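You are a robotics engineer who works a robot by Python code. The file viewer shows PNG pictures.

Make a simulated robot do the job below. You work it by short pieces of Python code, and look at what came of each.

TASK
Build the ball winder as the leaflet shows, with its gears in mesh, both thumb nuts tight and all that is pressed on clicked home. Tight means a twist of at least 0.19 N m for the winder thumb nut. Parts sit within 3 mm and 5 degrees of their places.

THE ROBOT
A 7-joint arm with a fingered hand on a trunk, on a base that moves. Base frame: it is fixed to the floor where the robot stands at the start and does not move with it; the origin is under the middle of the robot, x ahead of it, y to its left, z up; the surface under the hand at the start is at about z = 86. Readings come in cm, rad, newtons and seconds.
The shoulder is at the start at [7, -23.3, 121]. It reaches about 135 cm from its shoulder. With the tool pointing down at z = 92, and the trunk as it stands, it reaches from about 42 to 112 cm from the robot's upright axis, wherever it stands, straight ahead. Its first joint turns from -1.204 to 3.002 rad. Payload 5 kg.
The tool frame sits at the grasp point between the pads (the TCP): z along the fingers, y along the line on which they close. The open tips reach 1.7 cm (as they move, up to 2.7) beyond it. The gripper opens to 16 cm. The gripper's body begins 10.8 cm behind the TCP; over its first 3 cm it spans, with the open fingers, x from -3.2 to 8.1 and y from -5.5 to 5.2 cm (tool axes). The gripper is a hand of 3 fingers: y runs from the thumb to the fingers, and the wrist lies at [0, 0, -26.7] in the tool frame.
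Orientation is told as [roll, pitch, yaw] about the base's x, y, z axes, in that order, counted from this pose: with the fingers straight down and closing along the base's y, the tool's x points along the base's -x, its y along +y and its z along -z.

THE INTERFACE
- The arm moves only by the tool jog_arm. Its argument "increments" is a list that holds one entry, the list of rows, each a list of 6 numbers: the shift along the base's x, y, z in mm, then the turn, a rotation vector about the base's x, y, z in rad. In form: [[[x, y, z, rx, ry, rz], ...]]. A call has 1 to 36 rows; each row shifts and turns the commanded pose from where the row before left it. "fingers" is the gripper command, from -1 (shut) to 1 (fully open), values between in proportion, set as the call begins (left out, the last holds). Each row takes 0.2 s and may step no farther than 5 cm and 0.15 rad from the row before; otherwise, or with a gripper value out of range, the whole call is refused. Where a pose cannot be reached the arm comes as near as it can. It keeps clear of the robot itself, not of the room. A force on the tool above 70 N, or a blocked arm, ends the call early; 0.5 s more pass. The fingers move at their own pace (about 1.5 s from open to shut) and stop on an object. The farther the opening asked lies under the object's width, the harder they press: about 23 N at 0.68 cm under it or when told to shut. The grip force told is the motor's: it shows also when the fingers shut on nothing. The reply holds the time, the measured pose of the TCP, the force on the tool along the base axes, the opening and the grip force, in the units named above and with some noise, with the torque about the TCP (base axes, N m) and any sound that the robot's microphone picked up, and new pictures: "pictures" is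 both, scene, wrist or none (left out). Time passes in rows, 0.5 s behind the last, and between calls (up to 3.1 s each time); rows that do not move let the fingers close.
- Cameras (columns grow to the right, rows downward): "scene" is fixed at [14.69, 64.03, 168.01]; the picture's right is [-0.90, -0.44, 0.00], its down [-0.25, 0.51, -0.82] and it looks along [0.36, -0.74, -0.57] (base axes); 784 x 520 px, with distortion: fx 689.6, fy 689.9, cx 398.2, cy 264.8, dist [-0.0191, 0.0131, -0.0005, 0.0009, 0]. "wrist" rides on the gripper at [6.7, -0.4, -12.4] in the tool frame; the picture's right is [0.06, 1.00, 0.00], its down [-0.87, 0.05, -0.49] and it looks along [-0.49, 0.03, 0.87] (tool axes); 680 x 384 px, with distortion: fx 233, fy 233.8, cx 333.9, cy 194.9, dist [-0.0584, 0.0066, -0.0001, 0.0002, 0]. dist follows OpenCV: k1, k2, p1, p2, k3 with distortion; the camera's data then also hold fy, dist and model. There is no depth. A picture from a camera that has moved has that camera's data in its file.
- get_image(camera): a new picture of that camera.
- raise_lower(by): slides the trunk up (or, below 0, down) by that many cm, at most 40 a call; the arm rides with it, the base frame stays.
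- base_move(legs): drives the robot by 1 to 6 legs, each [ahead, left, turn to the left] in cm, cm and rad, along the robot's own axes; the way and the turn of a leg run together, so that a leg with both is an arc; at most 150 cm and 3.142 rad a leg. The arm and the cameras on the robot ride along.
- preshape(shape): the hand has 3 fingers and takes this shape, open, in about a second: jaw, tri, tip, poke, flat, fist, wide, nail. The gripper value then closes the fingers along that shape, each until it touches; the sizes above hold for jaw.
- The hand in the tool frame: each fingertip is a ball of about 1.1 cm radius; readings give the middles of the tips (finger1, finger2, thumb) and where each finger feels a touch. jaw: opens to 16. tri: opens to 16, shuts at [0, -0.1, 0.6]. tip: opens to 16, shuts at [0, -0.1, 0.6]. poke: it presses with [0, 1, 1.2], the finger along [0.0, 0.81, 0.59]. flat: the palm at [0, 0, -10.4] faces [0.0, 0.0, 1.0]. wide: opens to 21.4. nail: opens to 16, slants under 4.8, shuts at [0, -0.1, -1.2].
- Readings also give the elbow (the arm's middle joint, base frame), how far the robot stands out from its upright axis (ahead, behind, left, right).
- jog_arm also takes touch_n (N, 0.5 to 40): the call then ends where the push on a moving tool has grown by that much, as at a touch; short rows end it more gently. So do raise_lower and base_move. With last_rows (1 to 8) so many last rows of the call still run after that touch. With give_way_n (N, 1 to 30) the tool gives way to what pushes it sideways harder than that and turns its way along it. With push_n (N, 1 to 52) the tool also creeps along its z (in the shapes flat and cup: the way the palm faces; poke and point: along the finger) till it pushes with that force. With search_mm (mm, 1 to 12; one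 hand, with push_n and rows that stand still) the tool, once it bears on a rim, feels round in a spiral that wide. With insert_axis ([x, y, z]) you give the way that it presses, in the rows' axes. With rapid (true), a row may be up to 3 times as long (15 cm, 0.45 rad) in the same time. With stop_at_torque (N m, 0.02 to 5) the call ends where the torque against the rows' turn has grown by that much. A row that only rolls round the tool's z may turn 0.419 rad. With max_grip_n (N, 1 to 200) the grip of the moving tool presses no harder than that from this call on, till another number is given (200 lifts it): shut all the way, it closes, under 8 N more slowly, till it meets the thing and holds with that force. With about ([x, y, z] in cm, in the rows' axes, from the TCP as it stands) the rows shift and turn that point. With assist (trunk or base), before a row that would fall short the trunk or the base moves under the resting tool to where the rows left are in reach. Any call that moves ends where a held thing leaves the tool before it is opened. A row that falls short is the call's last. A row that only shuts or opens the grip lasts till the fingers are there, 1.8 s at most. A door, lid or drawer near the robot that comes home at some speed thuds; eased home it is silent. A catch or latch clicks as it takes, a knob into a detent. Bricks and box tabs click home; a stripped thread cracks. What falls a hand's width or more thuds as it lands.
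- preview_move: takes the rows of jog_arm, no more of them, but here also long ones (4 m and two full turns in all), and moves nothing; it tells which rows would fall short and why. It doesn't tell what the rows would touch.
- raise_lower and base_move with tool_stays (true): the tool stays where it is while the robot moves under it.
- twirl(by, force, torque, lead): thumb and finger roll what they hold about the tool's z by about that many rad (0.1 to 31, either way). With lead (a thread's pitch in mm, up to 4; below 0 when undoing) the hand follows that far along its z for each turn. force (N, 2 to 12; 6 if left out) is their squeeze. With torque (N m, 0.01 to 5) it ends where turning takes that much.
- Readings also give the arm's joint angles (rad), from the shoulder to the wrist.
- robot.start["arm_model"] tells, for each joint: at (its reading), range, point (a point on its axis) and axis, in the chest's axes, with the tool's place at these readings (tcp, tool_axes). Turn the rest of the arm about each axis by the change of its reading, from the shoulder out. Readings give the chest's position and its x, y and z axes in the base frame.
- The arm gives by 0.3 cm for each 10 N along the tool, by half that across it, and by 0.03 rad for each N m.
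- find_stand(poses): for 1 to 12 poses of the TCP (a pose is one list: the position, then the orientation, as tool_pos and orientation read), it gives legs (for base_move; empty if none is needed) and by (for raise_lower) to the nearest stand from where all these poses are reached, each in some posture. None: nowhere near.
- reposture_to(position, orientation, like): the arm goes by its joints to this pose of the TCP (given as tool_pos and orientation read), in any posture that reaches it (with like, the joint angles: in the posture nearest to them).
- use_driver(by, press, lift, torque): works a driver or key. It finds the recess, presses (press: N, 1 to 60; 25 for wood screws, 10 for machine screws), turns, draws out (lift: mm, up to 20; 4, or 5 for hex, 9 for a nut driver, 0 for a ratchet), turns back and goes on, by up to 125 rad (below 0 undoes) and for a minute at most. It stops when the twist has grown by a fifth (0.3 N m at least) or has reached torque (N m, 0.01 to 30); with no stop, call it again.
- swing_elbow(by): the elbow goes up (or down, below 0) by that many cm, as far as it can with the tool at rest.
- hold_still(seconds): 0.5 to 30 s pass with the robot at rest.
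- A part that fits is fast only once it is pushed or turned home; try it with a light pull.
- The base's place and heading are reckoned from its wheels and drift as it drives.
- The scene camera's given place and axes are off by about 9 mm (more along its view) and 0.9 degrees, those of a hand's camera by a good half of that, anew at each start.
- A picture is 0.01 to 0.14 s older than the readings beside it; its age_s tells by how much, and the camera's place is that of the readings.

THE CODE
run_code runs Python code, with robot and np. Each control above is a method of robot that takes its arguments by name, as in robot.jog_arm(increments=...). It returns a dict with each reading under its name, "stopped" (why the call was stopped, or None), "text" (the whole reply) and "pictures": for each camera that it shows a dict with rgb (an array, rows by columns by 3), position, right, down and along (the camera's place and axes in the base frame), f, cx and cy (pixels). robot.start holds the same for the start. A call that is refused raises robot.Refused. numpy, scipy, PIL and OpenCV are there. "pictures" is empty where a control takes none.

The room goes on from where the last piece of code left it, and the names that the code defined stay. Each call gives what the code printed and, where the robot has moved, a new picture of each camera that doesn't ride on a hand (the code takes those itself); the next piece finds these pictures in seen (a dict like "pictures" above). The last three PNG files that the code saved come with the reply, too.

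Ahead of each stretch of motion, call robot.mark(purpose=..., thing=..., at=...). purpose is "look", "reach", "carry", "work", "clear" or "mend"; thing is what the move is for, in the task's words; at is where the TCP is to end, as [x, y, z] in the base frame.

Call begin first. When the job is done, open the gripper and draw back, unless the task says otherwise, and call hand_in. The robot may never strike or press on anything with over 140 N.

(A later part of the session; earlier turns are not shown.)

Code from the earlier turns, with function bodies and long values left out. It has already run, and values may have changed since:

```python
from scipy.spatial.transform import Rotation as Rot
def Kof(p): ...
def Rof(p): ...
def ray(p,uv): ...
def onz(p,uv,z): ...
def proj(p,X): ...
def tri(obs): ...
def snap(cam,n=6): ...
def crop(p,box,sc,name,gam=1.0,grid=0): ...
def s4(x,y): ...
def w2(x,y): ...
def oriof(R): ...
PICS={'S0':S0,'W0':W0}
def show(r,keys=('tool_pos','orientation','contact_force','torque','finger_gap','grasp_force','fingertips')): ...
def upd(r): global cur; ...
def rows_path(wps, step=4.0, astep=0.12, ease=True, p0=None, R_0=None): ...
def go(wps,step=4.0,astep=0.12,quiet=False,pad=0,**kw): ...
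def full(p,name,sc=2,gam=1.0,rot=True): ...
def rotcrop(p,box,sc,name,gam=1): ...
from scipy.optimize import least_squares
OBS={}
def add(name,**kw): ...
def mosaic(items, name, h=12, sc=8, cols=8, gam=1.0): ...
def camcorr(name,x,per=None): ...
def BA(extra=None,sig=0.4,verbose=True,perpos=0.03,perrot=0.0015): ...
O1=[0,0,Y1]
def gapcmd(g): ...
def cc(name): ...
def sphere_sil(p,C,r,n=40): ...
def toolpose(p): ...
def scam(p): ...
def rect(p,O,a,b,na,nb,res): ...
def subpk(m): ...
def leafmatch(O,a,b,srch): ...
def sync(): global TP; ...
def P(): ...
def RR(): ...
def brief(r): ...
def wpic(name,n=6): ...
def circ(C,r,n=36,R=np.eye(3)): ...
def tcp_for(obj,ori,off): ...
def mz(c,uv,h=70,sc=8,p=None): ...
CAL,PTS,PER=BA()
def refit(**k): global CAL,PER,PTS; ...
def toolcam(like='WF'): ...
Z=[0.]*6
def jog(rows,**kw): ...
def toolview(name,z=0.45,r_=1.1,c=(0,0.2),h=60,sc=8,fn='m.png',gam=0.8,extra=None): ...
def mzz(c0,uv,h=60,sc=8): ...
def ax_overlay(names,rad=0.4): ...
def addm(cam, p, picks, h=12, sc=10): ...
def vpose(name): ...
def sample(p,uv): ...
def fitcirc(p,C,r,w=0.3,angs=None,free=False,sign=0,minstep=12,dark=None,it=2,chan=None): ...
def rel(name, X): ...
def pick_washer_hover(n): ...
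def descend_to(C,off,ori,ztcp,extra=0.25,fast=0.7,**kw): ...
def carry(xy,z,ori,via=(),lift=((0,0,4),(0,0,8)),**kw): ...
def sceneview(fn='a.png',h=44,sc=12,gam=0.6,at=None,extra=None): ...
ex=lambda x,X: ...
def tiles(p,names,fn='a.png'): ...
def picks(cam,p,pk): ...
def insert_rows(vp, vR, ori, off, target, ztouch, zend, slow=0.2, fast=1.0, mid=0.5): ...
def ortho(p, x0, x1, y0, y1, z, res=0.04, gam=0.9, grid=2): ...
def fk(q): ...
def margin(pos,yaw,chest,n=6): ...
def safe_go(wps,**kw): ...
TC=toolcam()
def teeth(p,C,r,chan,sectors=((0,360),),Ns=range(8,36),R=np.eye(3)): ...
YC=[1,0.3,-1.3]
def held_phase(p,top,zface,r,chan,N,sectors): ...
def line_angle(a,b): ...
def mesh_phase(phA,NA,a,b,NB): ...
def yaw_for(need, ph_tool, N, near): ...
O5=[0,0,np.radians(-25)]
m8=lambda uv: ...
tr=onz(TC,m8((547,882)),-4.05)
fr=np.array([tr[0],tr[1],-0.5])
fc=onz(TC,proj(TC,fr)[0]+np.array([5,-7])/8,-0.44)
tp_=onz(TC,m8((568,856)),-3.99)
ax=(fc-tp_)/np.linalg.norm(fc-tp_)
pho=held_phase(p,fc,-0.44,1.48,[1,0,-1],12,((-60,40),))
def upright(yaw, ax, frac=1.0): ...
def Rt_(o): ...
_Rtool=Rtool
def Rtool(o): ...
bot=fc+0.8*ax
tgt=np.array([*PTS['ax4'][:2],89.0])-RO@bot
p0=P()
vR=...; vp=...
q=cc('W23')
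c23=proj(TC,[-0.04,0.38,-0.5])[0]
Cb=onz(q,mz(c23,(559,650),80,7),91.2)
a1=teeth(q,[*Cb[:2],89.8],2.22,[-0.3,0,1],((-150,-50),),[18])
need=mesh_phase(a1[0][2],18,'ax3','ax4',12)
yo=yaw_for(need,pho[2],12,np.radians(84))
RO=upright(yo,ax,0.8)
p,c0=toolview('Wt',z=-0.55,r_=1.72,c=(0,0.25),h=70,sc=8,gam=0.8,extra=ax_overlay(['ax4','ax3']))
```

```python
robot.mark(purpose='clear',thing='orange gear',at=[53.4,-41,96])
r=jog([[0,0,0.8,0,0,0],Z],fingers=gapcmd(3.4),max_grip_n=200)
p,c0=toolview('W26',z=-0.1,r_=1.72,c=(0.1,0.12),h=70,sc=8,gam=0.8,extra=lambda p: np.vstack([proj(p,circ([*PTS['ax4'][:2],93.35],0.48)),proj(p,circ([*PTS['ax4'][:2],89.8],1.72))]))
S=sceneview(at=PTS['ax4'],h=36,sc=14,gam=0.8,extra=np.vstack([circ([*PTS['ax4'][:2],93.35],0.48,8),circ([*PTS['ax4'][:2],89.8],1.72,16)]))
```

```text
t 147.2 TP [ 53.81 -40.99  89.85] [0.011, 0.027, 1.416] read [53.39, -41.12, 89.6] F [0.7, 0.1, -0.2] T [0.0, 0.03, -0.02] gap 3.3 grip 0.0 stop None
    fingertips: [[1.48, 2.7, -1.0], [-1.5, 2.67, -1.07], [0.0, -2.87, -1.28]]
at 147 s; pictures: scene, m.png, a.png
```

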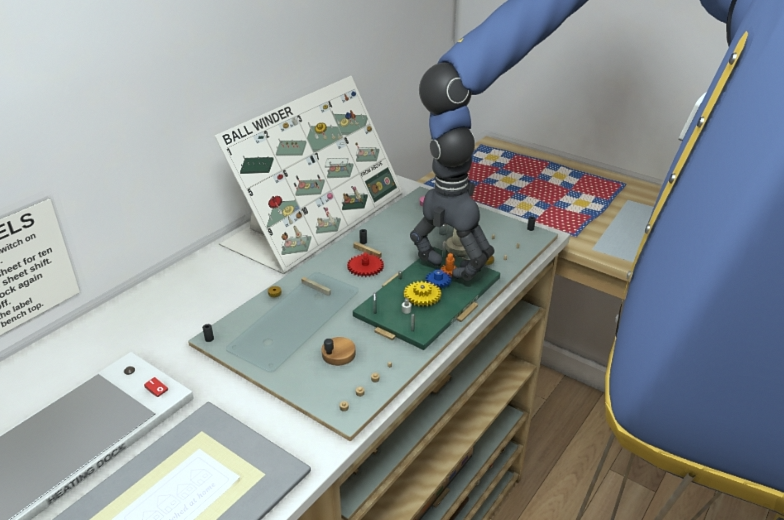

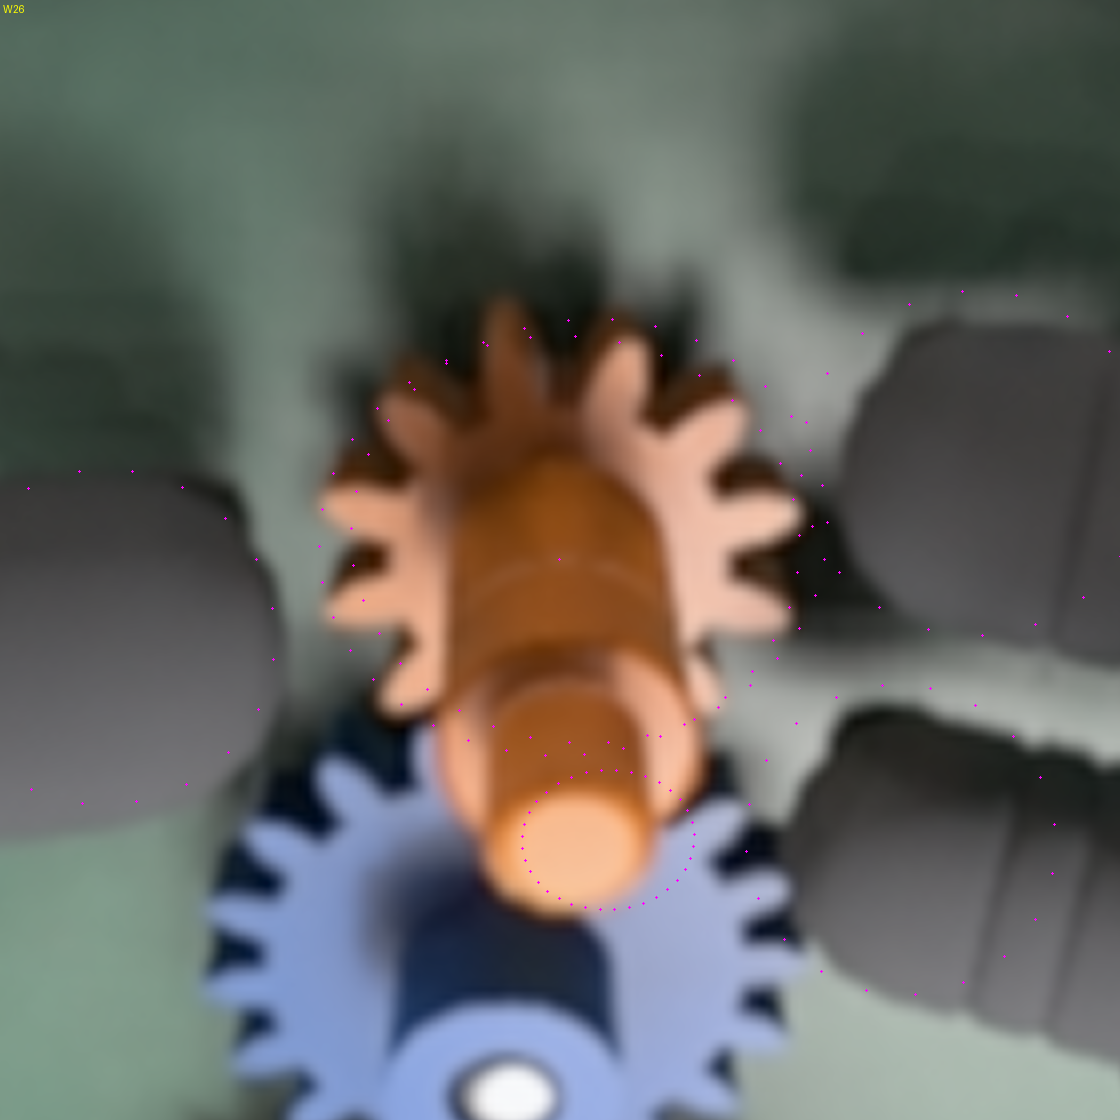

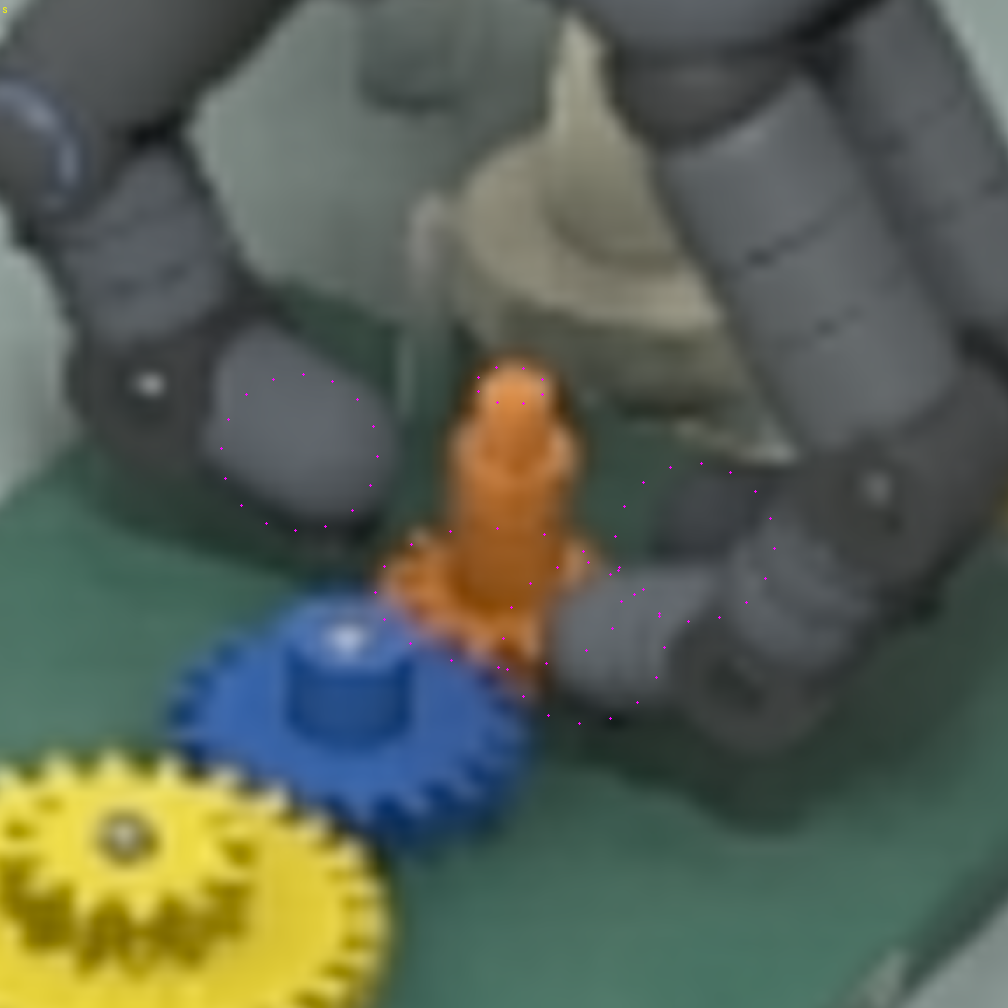

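```python
O6=[0,0,np.radians(86)]; red=np.array([69.95,-37.65,90.4])
g=tcp_for([*red[:2],87.9],O6,[0,0.55,0])
robot.mark(purpose='reach',thing='red gear',at=[float(x) for x in g])
p0=P(); r=safe_go([(p0+[0,0,4],O1),(p0+[1.5,0.3,6],O1),(g+[-3,-0.5,7],O6),(g+[0,0,4.6],O6)],step=3.5,fingers=gapcmd(2.4))
p=wpic('W27',10); PICS['Wh']=PICS['W27']; c0=proj(p,red-[0,0,1.5])[0]
mosaic([(p,c0,'red',np.vstack([proj(p,circ(red,0.48)),proj(p,circ([*red[:2],88.0],3.72))]))],'m.png',h=70,sc=8,gam=0.8)
S=sceneview(at=PTS['ax3'],h=44,sc=12,gam=0.8,extra=np.vstack([circ([*PTS['ax4'][:2],89.8],1.72,16),circ([*PTS['ax3'][:2],89.8],2.47,16),circ([*PTS['ax2'][:2],89.8],3.47,16)]))
```

```text
t 149.3 TP [ 70.24 -37.81  92.17] [0.009, 0.001, 1.502] read [70.06, -37.88, 92.24] F [0.0, -0.6, -0.4] T [-0.01, 0.0, -0.02] gap 2.3 grip 0.0 stop None
    fingertips: [[1.51, 2.19, -1.25], [-1.46, 2.1, -1.15], [0.05, -2.46, -1.31]]
at 149 s; pictures: scene, m.png, a.png
```

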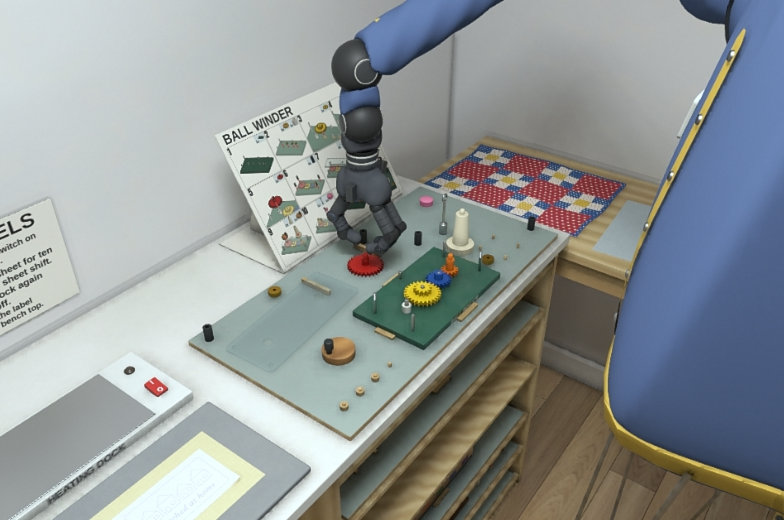

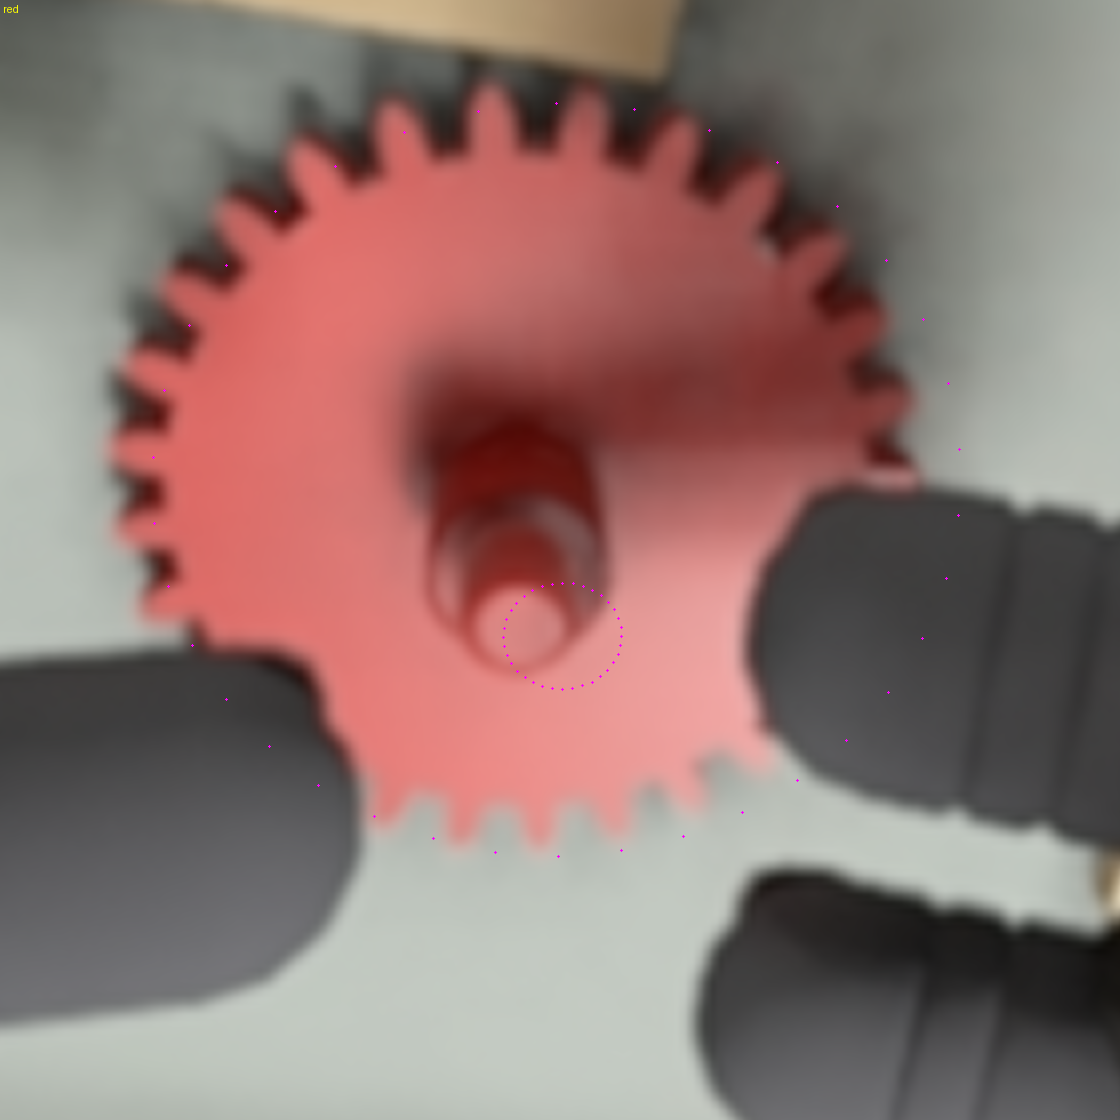

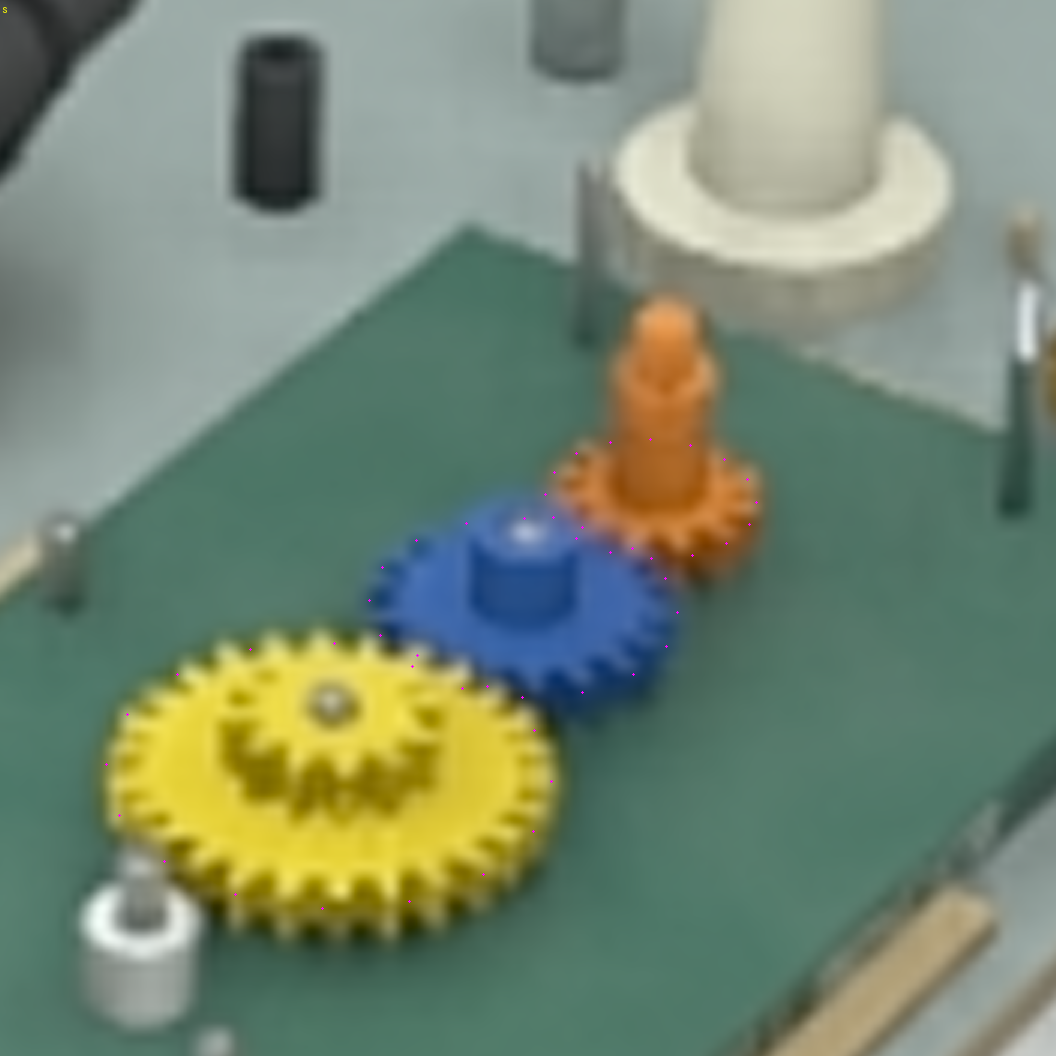

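```python
C=onz(p,mz(c0,(520,628),70,8),90.4); print(C)
tips=[(490,80),(589,85),(686,118),(392,98),(300,135),(222,197),(162,272),(124,357),(110,447),(116,535),(143,614),(382,829),(460,850),(541,849),(621,836),(698,809),(914,403),(888,318),(843,234),(775,165)]
Q=np.array([onz(p,mz(c0,t,70,8),87.95) for t in tips]); s=least_squares(lambda x:np.hypot(*(Q[:,:2]-x[:2]).T)-x[2],[70,-37.6,3.7]); print(s.x,np.abs(s.fun).max())
C[:2]=s.x[:2]; print(teeth(p,[*C[:2],87.95],3.47,[1,-1,0],((-170,0),)))
r=descend_to(C,(0,0.55),O6,87.9,extra=0.3,fast=1.0,touch_n=2.0)
p,c0=toolview('Wref',z=-0.1,r_=3.72,c=(0,0.55),h=80,sc=7,fn='m.png',gam=0.8)
```

```text
[ 70.3  -37.74  90.4 ]
[ 70.32 -37.76   3.77] 0.06129045460401672
[(53.9, 28, 3.02), (41.6, 27, 5.81), (36.5, 29, 0.37)]
t 152.3 TP [ 70.88 -37.81  87.91] [-0.001, -0.006, 1.504] read [70.72, -37.81, 87.92] F [0.3, -0.7, 1.5] T [0.01, 0.02, 0.01] gap 2.31 grip 0.2 stop stopped in row 8: the force on the tool changed by as much as was asked; the commanded pose now lies on the row's line, as far along as the tool got
    fingertips: [[1.51, 2.19, -1.25], [-1.46, 2.1, -1.15], [0.05, -2.46, -1.31]]
    touch: [[1.87, 2.05, -0.1], [-1.12, 1.76, -0.09], -]
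    stopped in row 8: the force on the tool changed by as much as was asked; the commanded pose now lies on the row's line, as far along as the tool got
at 152 s; pictures: scene, m.png
```

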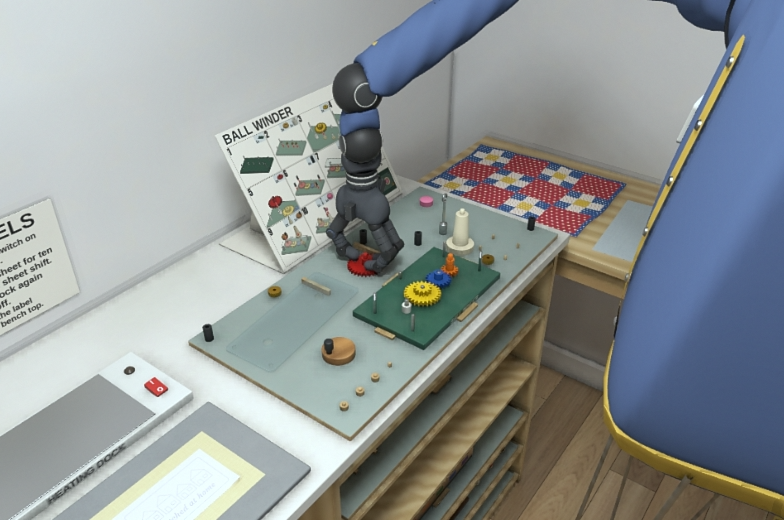

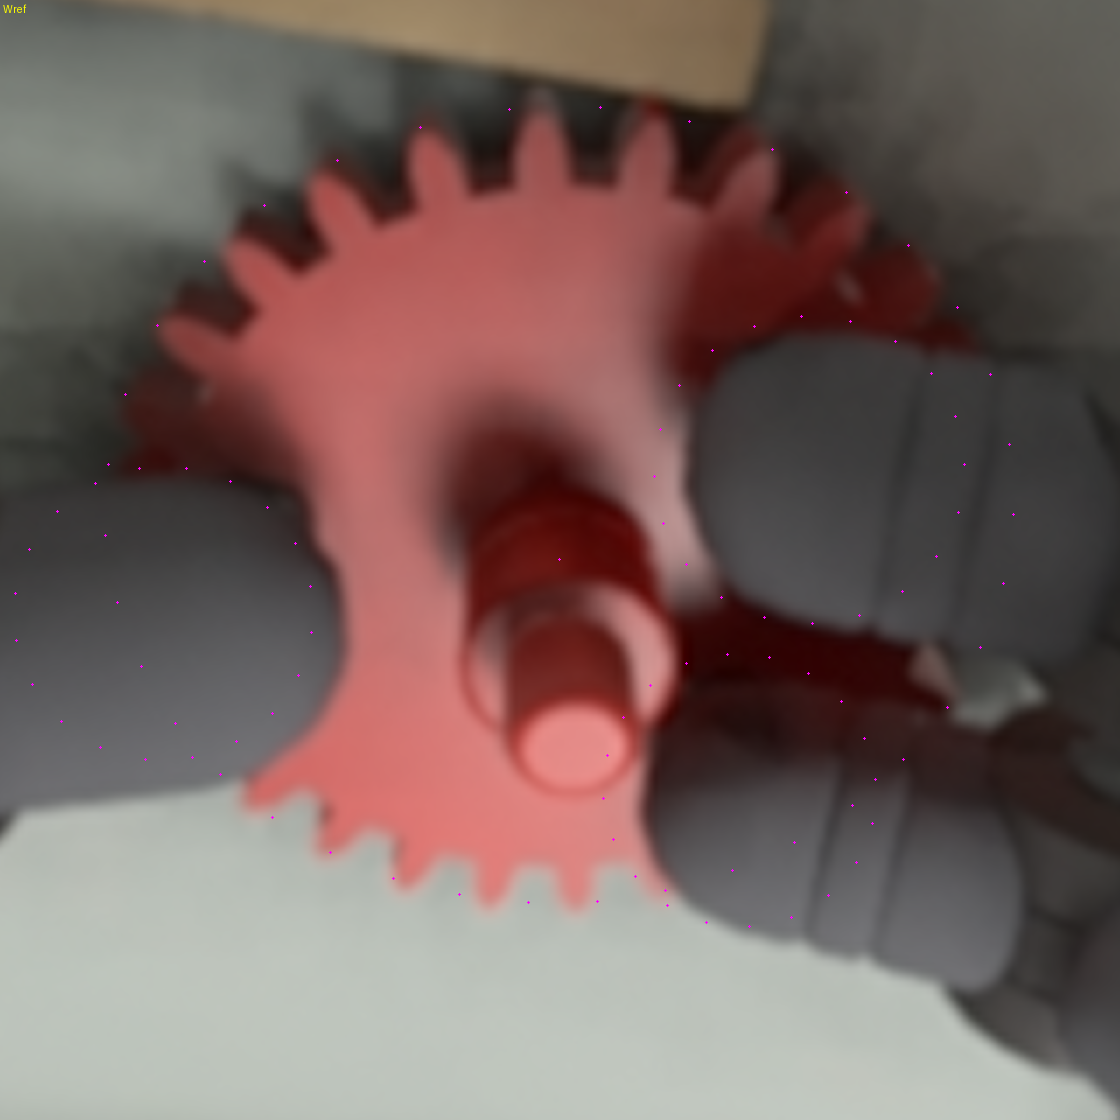

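```python
r=jog([[0,0.5,0.6,0,0,0],Z,Z,Z,Z],fingers=-1,max_grip_n=8)
p,c0=toolview('Wt',z=-0.1,r_=3.72,c=(0,0.55),h=80,sc=7,fn='a.png',gam=0.8)
r=jog([[0,0,3,0,0,0],[0,0,5,0,0,0],Z,Z])
p,c0=toolview('Wt2',z=-0.1,r_=3.72,c=(0,0.55),h=80,sc=7,fn='m.png',gam=0.8)
```

```text
t 154.5 TP [ 70.84 -37.75  87.87] [-0.001, -0.005, 1.502] read [70.75, -37.88, 87.85] F [-0.4, 0.4, 0.5] T [0.0, 0.04, 0.04] gap 0.34 grip 6.5 stop None
    mean force: [0.74, 0.05, 0.05]
    fingertips: [[1.58, 1.02, -1.16], [-1.46, 1.0, -1.14], [-0.01, -1.52, -1.42]]
    touch: [[0.69, 0.79, -1.2], [-0.78, 0.57, -1.22], [0.0, -0.49, -1.39]]
t 155.4 TP [ 70.83 -37.68  88.82] [-0.0, -0.004, 1.504] read [70.69, -37.77, 88.75] F [-0.7, -0.7, -0.6] T [-0.01, 0.0, -0.03] gap 0.34 grip 5.8 stop None
    mean force: [0.4, -0.36, -0.08]
    fingertips: [[1.58, 1.02, -1.16], [-1.46, 1.0, -1.14], [-0.01, -1.52, -1.42]]
    touch: [[0.71, 0.73, -1.19], [-0.72, 0.58, -1.18], [0.04, -0.55, -1.3]]
at 155 s; pictures: scene, a.png, m.png
```

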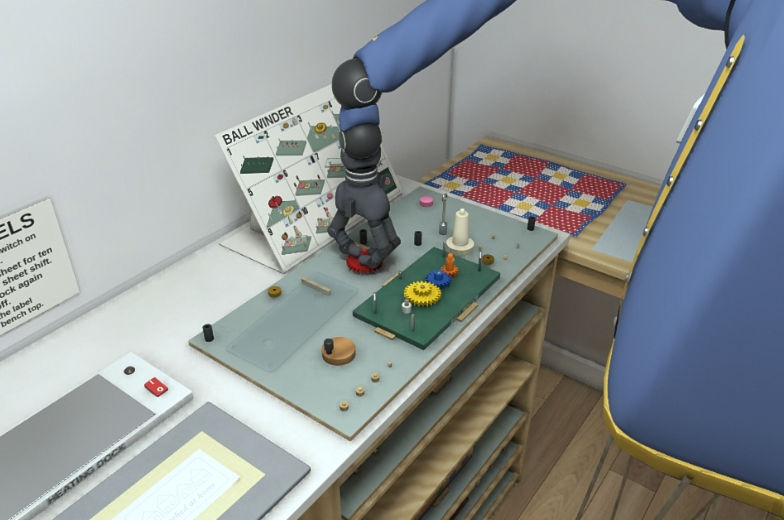

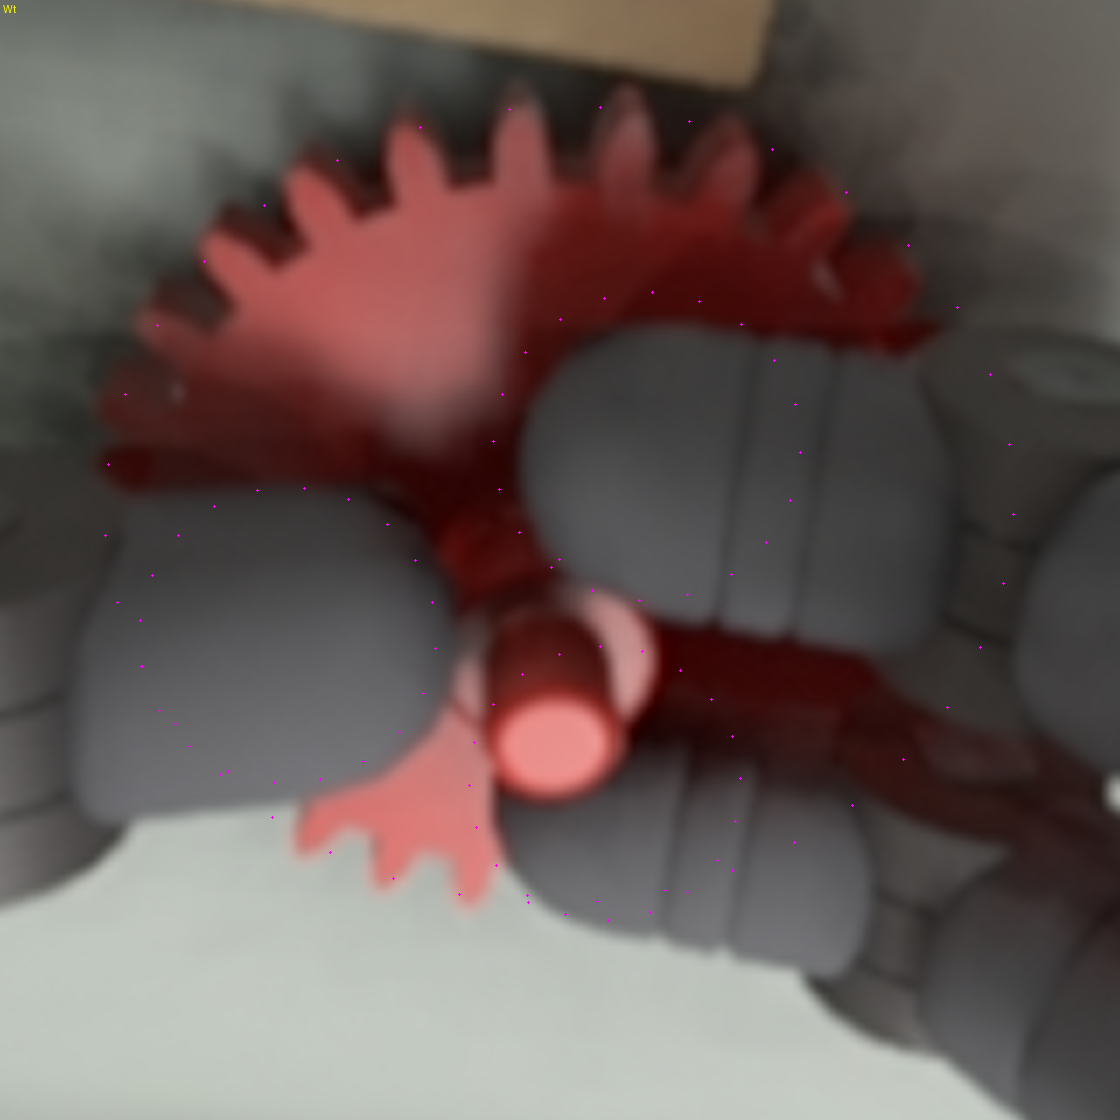

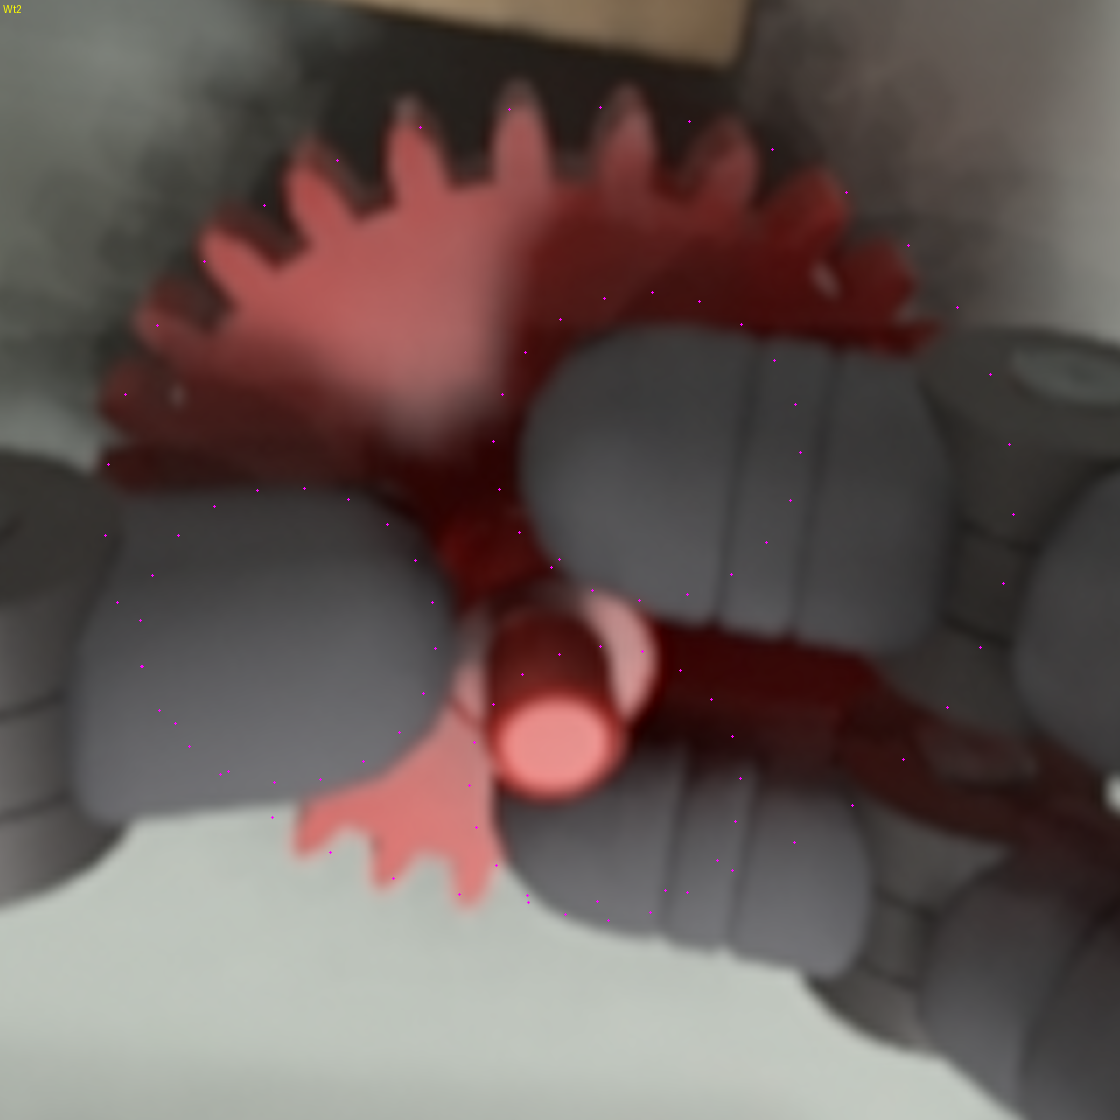

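```python
m7=lambda uv: mz(c0,uv,80,7)
top=onz(TC,m7((553,745)),-2.5); print(top)
tips=[(517,106),(629,110),(404,122),(296,165),(205,236),(140,320),(738,143),(300,857),(382,888),(467,909)]
Q=np.array([onz(TC,m7(t),-0.08) for t in tips]); s=least_squares(lambda x:np.hypot(*(Q[:,:2]-x[:2]).T)-3.75,[0,0.4]); print(s.x,np.round(s.fun,2)); fc=np.r_[s.x,-0.08]
phr=held_phase(p,fc,-0.08,3.5,[1,-0.3,0],28,((-55,25),)); print(phr,held_phase(p,fc,-0.08,3.5,[1,-1,0],28,((185,215),)))
for nm in ('W25','W26'):
    q=cc(nm); print(nm,teeth(q,[*PTS['ax2'][:2],90.9],1.48,[1,1,1],((-190,-10),),[12]),teeth(q,[*PTS['ax2'][:2],89.8],3.22,YC,((-60,20),(150,200)),[26]))
need=mesh_phase(2.2,12,'ax2','ax1',28); yr=yaw_for(need,phr[2],28,np.radians(86)); print(need,np.degrees(yr))
OR_=[0,0,yr]; tgt=tcp_for([*PTS['ax1'][:2],90.0],OR_,[fc[0],fc[1],0.72])
robot.mark(purpose='carry',thing='red gear',at=[float(x) for x in tgt])
p0=P(); r=safe_go([(p0+[0,0,4.5],O6),(p0+[-3,2,7],O6),([tgt[0]+2,tgt[1]-1,96],OR_),([tgt[0],tgt[1],95.6],OR_)],step=3)
p,c0=toolview('W28',z=-0.1,r_=3.72,c=(0,0.55),h=80,sc=7,gam=0.8,extra=ax_overlay(['ax1','ax2']))
full(p,'w.png'); tiles(p,['ax2','sBL','sFL','bBL','bFL','peg','knob','w3','w2','w1','nut1','cH2'])
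```

```text
[-0.11  0.44 -2.5 ]
[-0.06  0.35] [ 0.02  0.04  0.03  0.03 -0.01 -0.04  0.03  0.04  0.02  0.06]
(69.2, 28, -5.96) (76.8, 28, 5.88)
W25 [(313.1, 12, 2.34)] [(16.5, 26, 6.41)]
W26 [(146.2, 12, -14.5)] [(18.4, 26, 0.3)]
3.6999201495114704 87.7399201495115
t 157.7 TP [ 56.52 -26.97  95.72] [-0.001, 0.001, 1.53] read [56.42, -27.12, 95.64] F [0.8, 0.1, -0.5] T [0.03, 0.01, 0.02] gap 0.18 grip 7.4 stop None
    fingertips: [[1.49, 0.93, -1.23], [-1.46, 1.0, -1.14], [0.03, -1.36, -1.41]]
    touch: [[0.7, 0.77, -1.19], [-0.67, 0.77, -1.18], [-0.16, -0.5, -1.28]]
['ax2', 'sBL', 'sFL', 'bBL', 'bFL', 'peg', 'knob', 'w3', 'w2', 'w1', 'nut1', 'cH2']
at 158 s; pictures: scene, m.png, w.png, a.png
```

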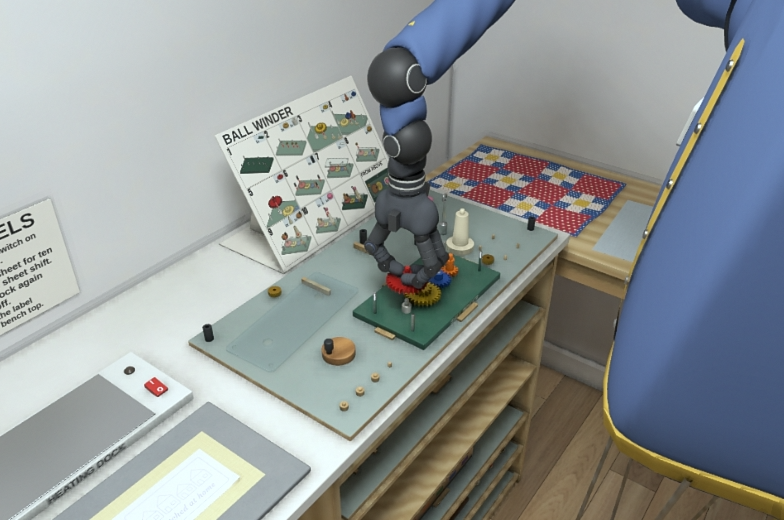

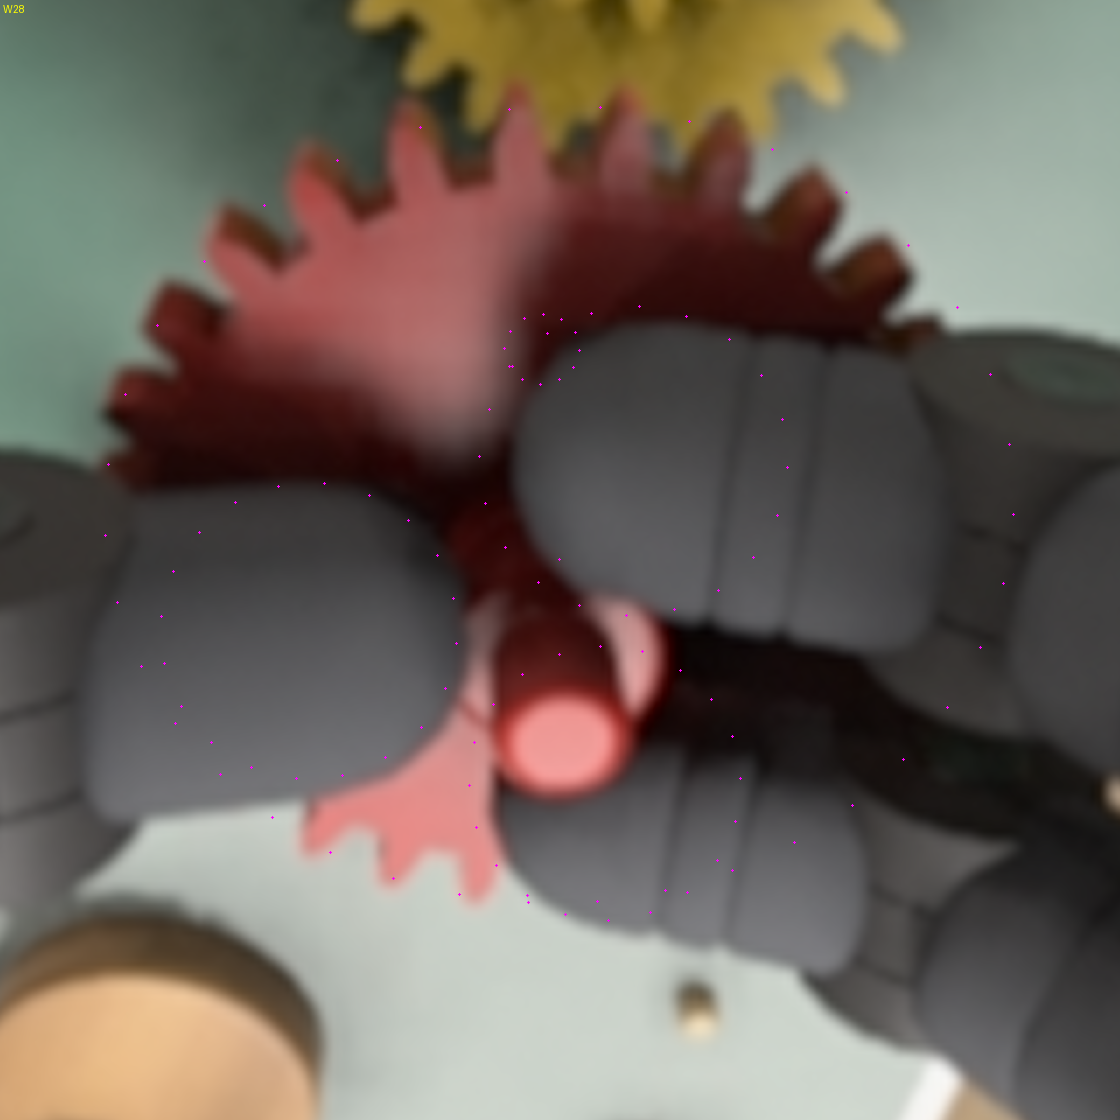

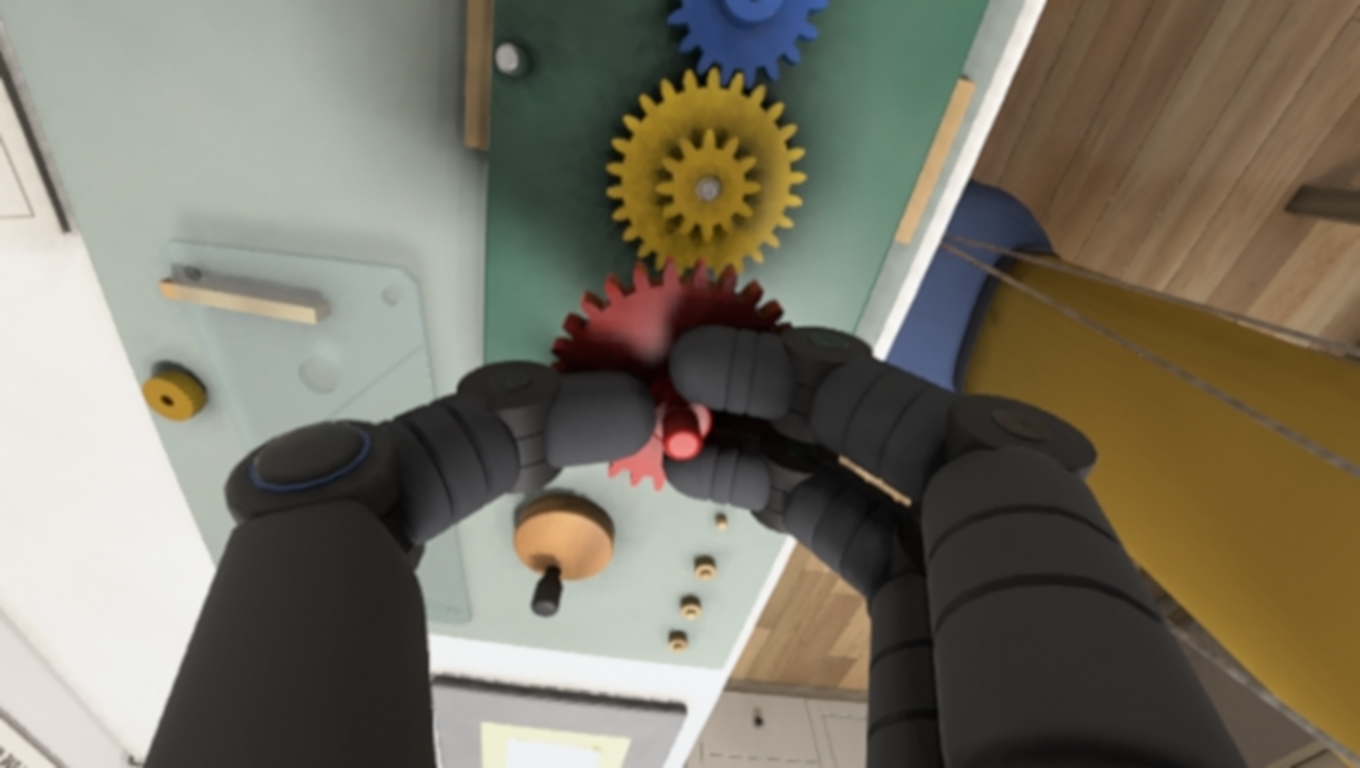

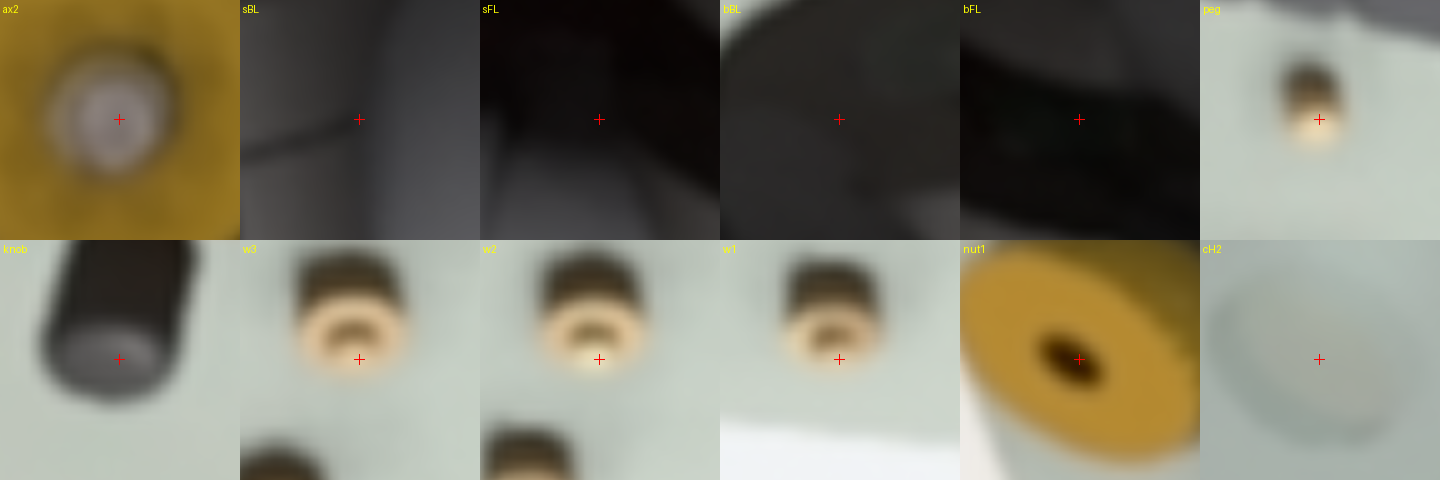

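```python
add('gst',W28=(508,58))
vp,vR=picks('W28',p,{'ax2':(-5,4),'peg':(-4,8),'nut1':(-9,3),'knob':(-10,5)})
p=cc('W28')
top=onz(TC,m7((560,742)),-2.5)
tips=[(518,106),(630,110),(406,122),(299,165),(209,236),(143,322),(738,143),(310,855),(391,886),(476,905)]
Q=np.array([onz(TC,m7(t),-0.08) for t in tips]); s=least_squares(lambda x:np.hypot(*(Q[:,:2]-x[:2]).T)-3.75,[0,0.4]); fc=np.r_[s.x,-0.08]; print(top,fc,np.round(s.fun,2))
fc[1]=0.41
phr=held_phase(p,fc,-0.08,3.5,[1,-1,0],28,((-55,25),)); print(phr,held_phase(p,fc,-0.08,3.5,[1,-1,0],28,((185,215),)))
pp=teeth(p,[*PTS['ax2'][:2],90.9],1.45,[1,1,0],((0,360),),[12]); print(pp,teeth(p,[*PTS['ax2'][:2],89.8],3.22,YC,((-200,20),),[26]))
need=mesh_phase(pp[0][2],12,'ax2','ax1',28); yr=yaw_for(need,phr[2],28,np.radians(87)); print(need,np.degrees(yr))
```

```text
W28 res {'ax2': [0.1, -0.1], 'peg': [-0.0, -0.2], 'nut1': [-0.0, -0.1], 'knob': [0.1, 0.1]}
[-0.08  0.49 -2.5 ] [-0.04  0.41 -0.08] [ 0.    0.01  0.02  0.03 -0.01 -0.03 -0.    0.01  0.    0.02]
(49.2, 28, 6.06) (76.2, 28, 5.64)
[(130.0, 12, 2.29)] [(106.7, 26, 5.87)]
3.6768205799080107 86.87967772276514
at 158 s; pictures: none, as the robot has not moved
```

```python
ax=np.array([0,-0.03,1.]); ax/=np.linalg.norm(ax); RO=upright(yr,ax,0.7)
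r=jog(insert_rows(vp,vR,RO,[-0.03,0.39,0.72],PTS['ax1'],PTS['ax1'][2]+0.72,90.4,mid=0.25),touch_n=4.0)
p,c0=toolview('Wt',z=-0.1,r_=3.72,c=(0,0.55),h=90,sc=6,gam=0.7,extra=ax_overlay(['ax1','ax2']))
```

```text
shift [-0.05  0.05 -3.72]
t 161.5 TP [ 56.36 -26.94  90.7 ] [0.021, -0.0, 1.516] read [56.3, -27.01, 90.51] F [1.5, 0.5, 0.4] T [0.02, -0.01, 0.02] gap 0.21 grip 7.8 stop stopped in row 13: the force on the tool changed by as much as was asked; the commanded pose now lies on the row's line, as far along as the tool got
    fingertips: [[1.49, 0.93, -1.23], [-1.45, 0.9, -1.22], [0.03, -1.36, -1.41]]
    touch: [[0.63, 0.67, -1.18], [-0.78, 0.7, -1.2], [-0.09, -0.5, -1.23]]
    stopped in row 13: the force on the tool changed by as much as was asked; the commanded pose now lies on the row's line, as far along as the tool got
at 162 s; pictures: scene, m.png
```

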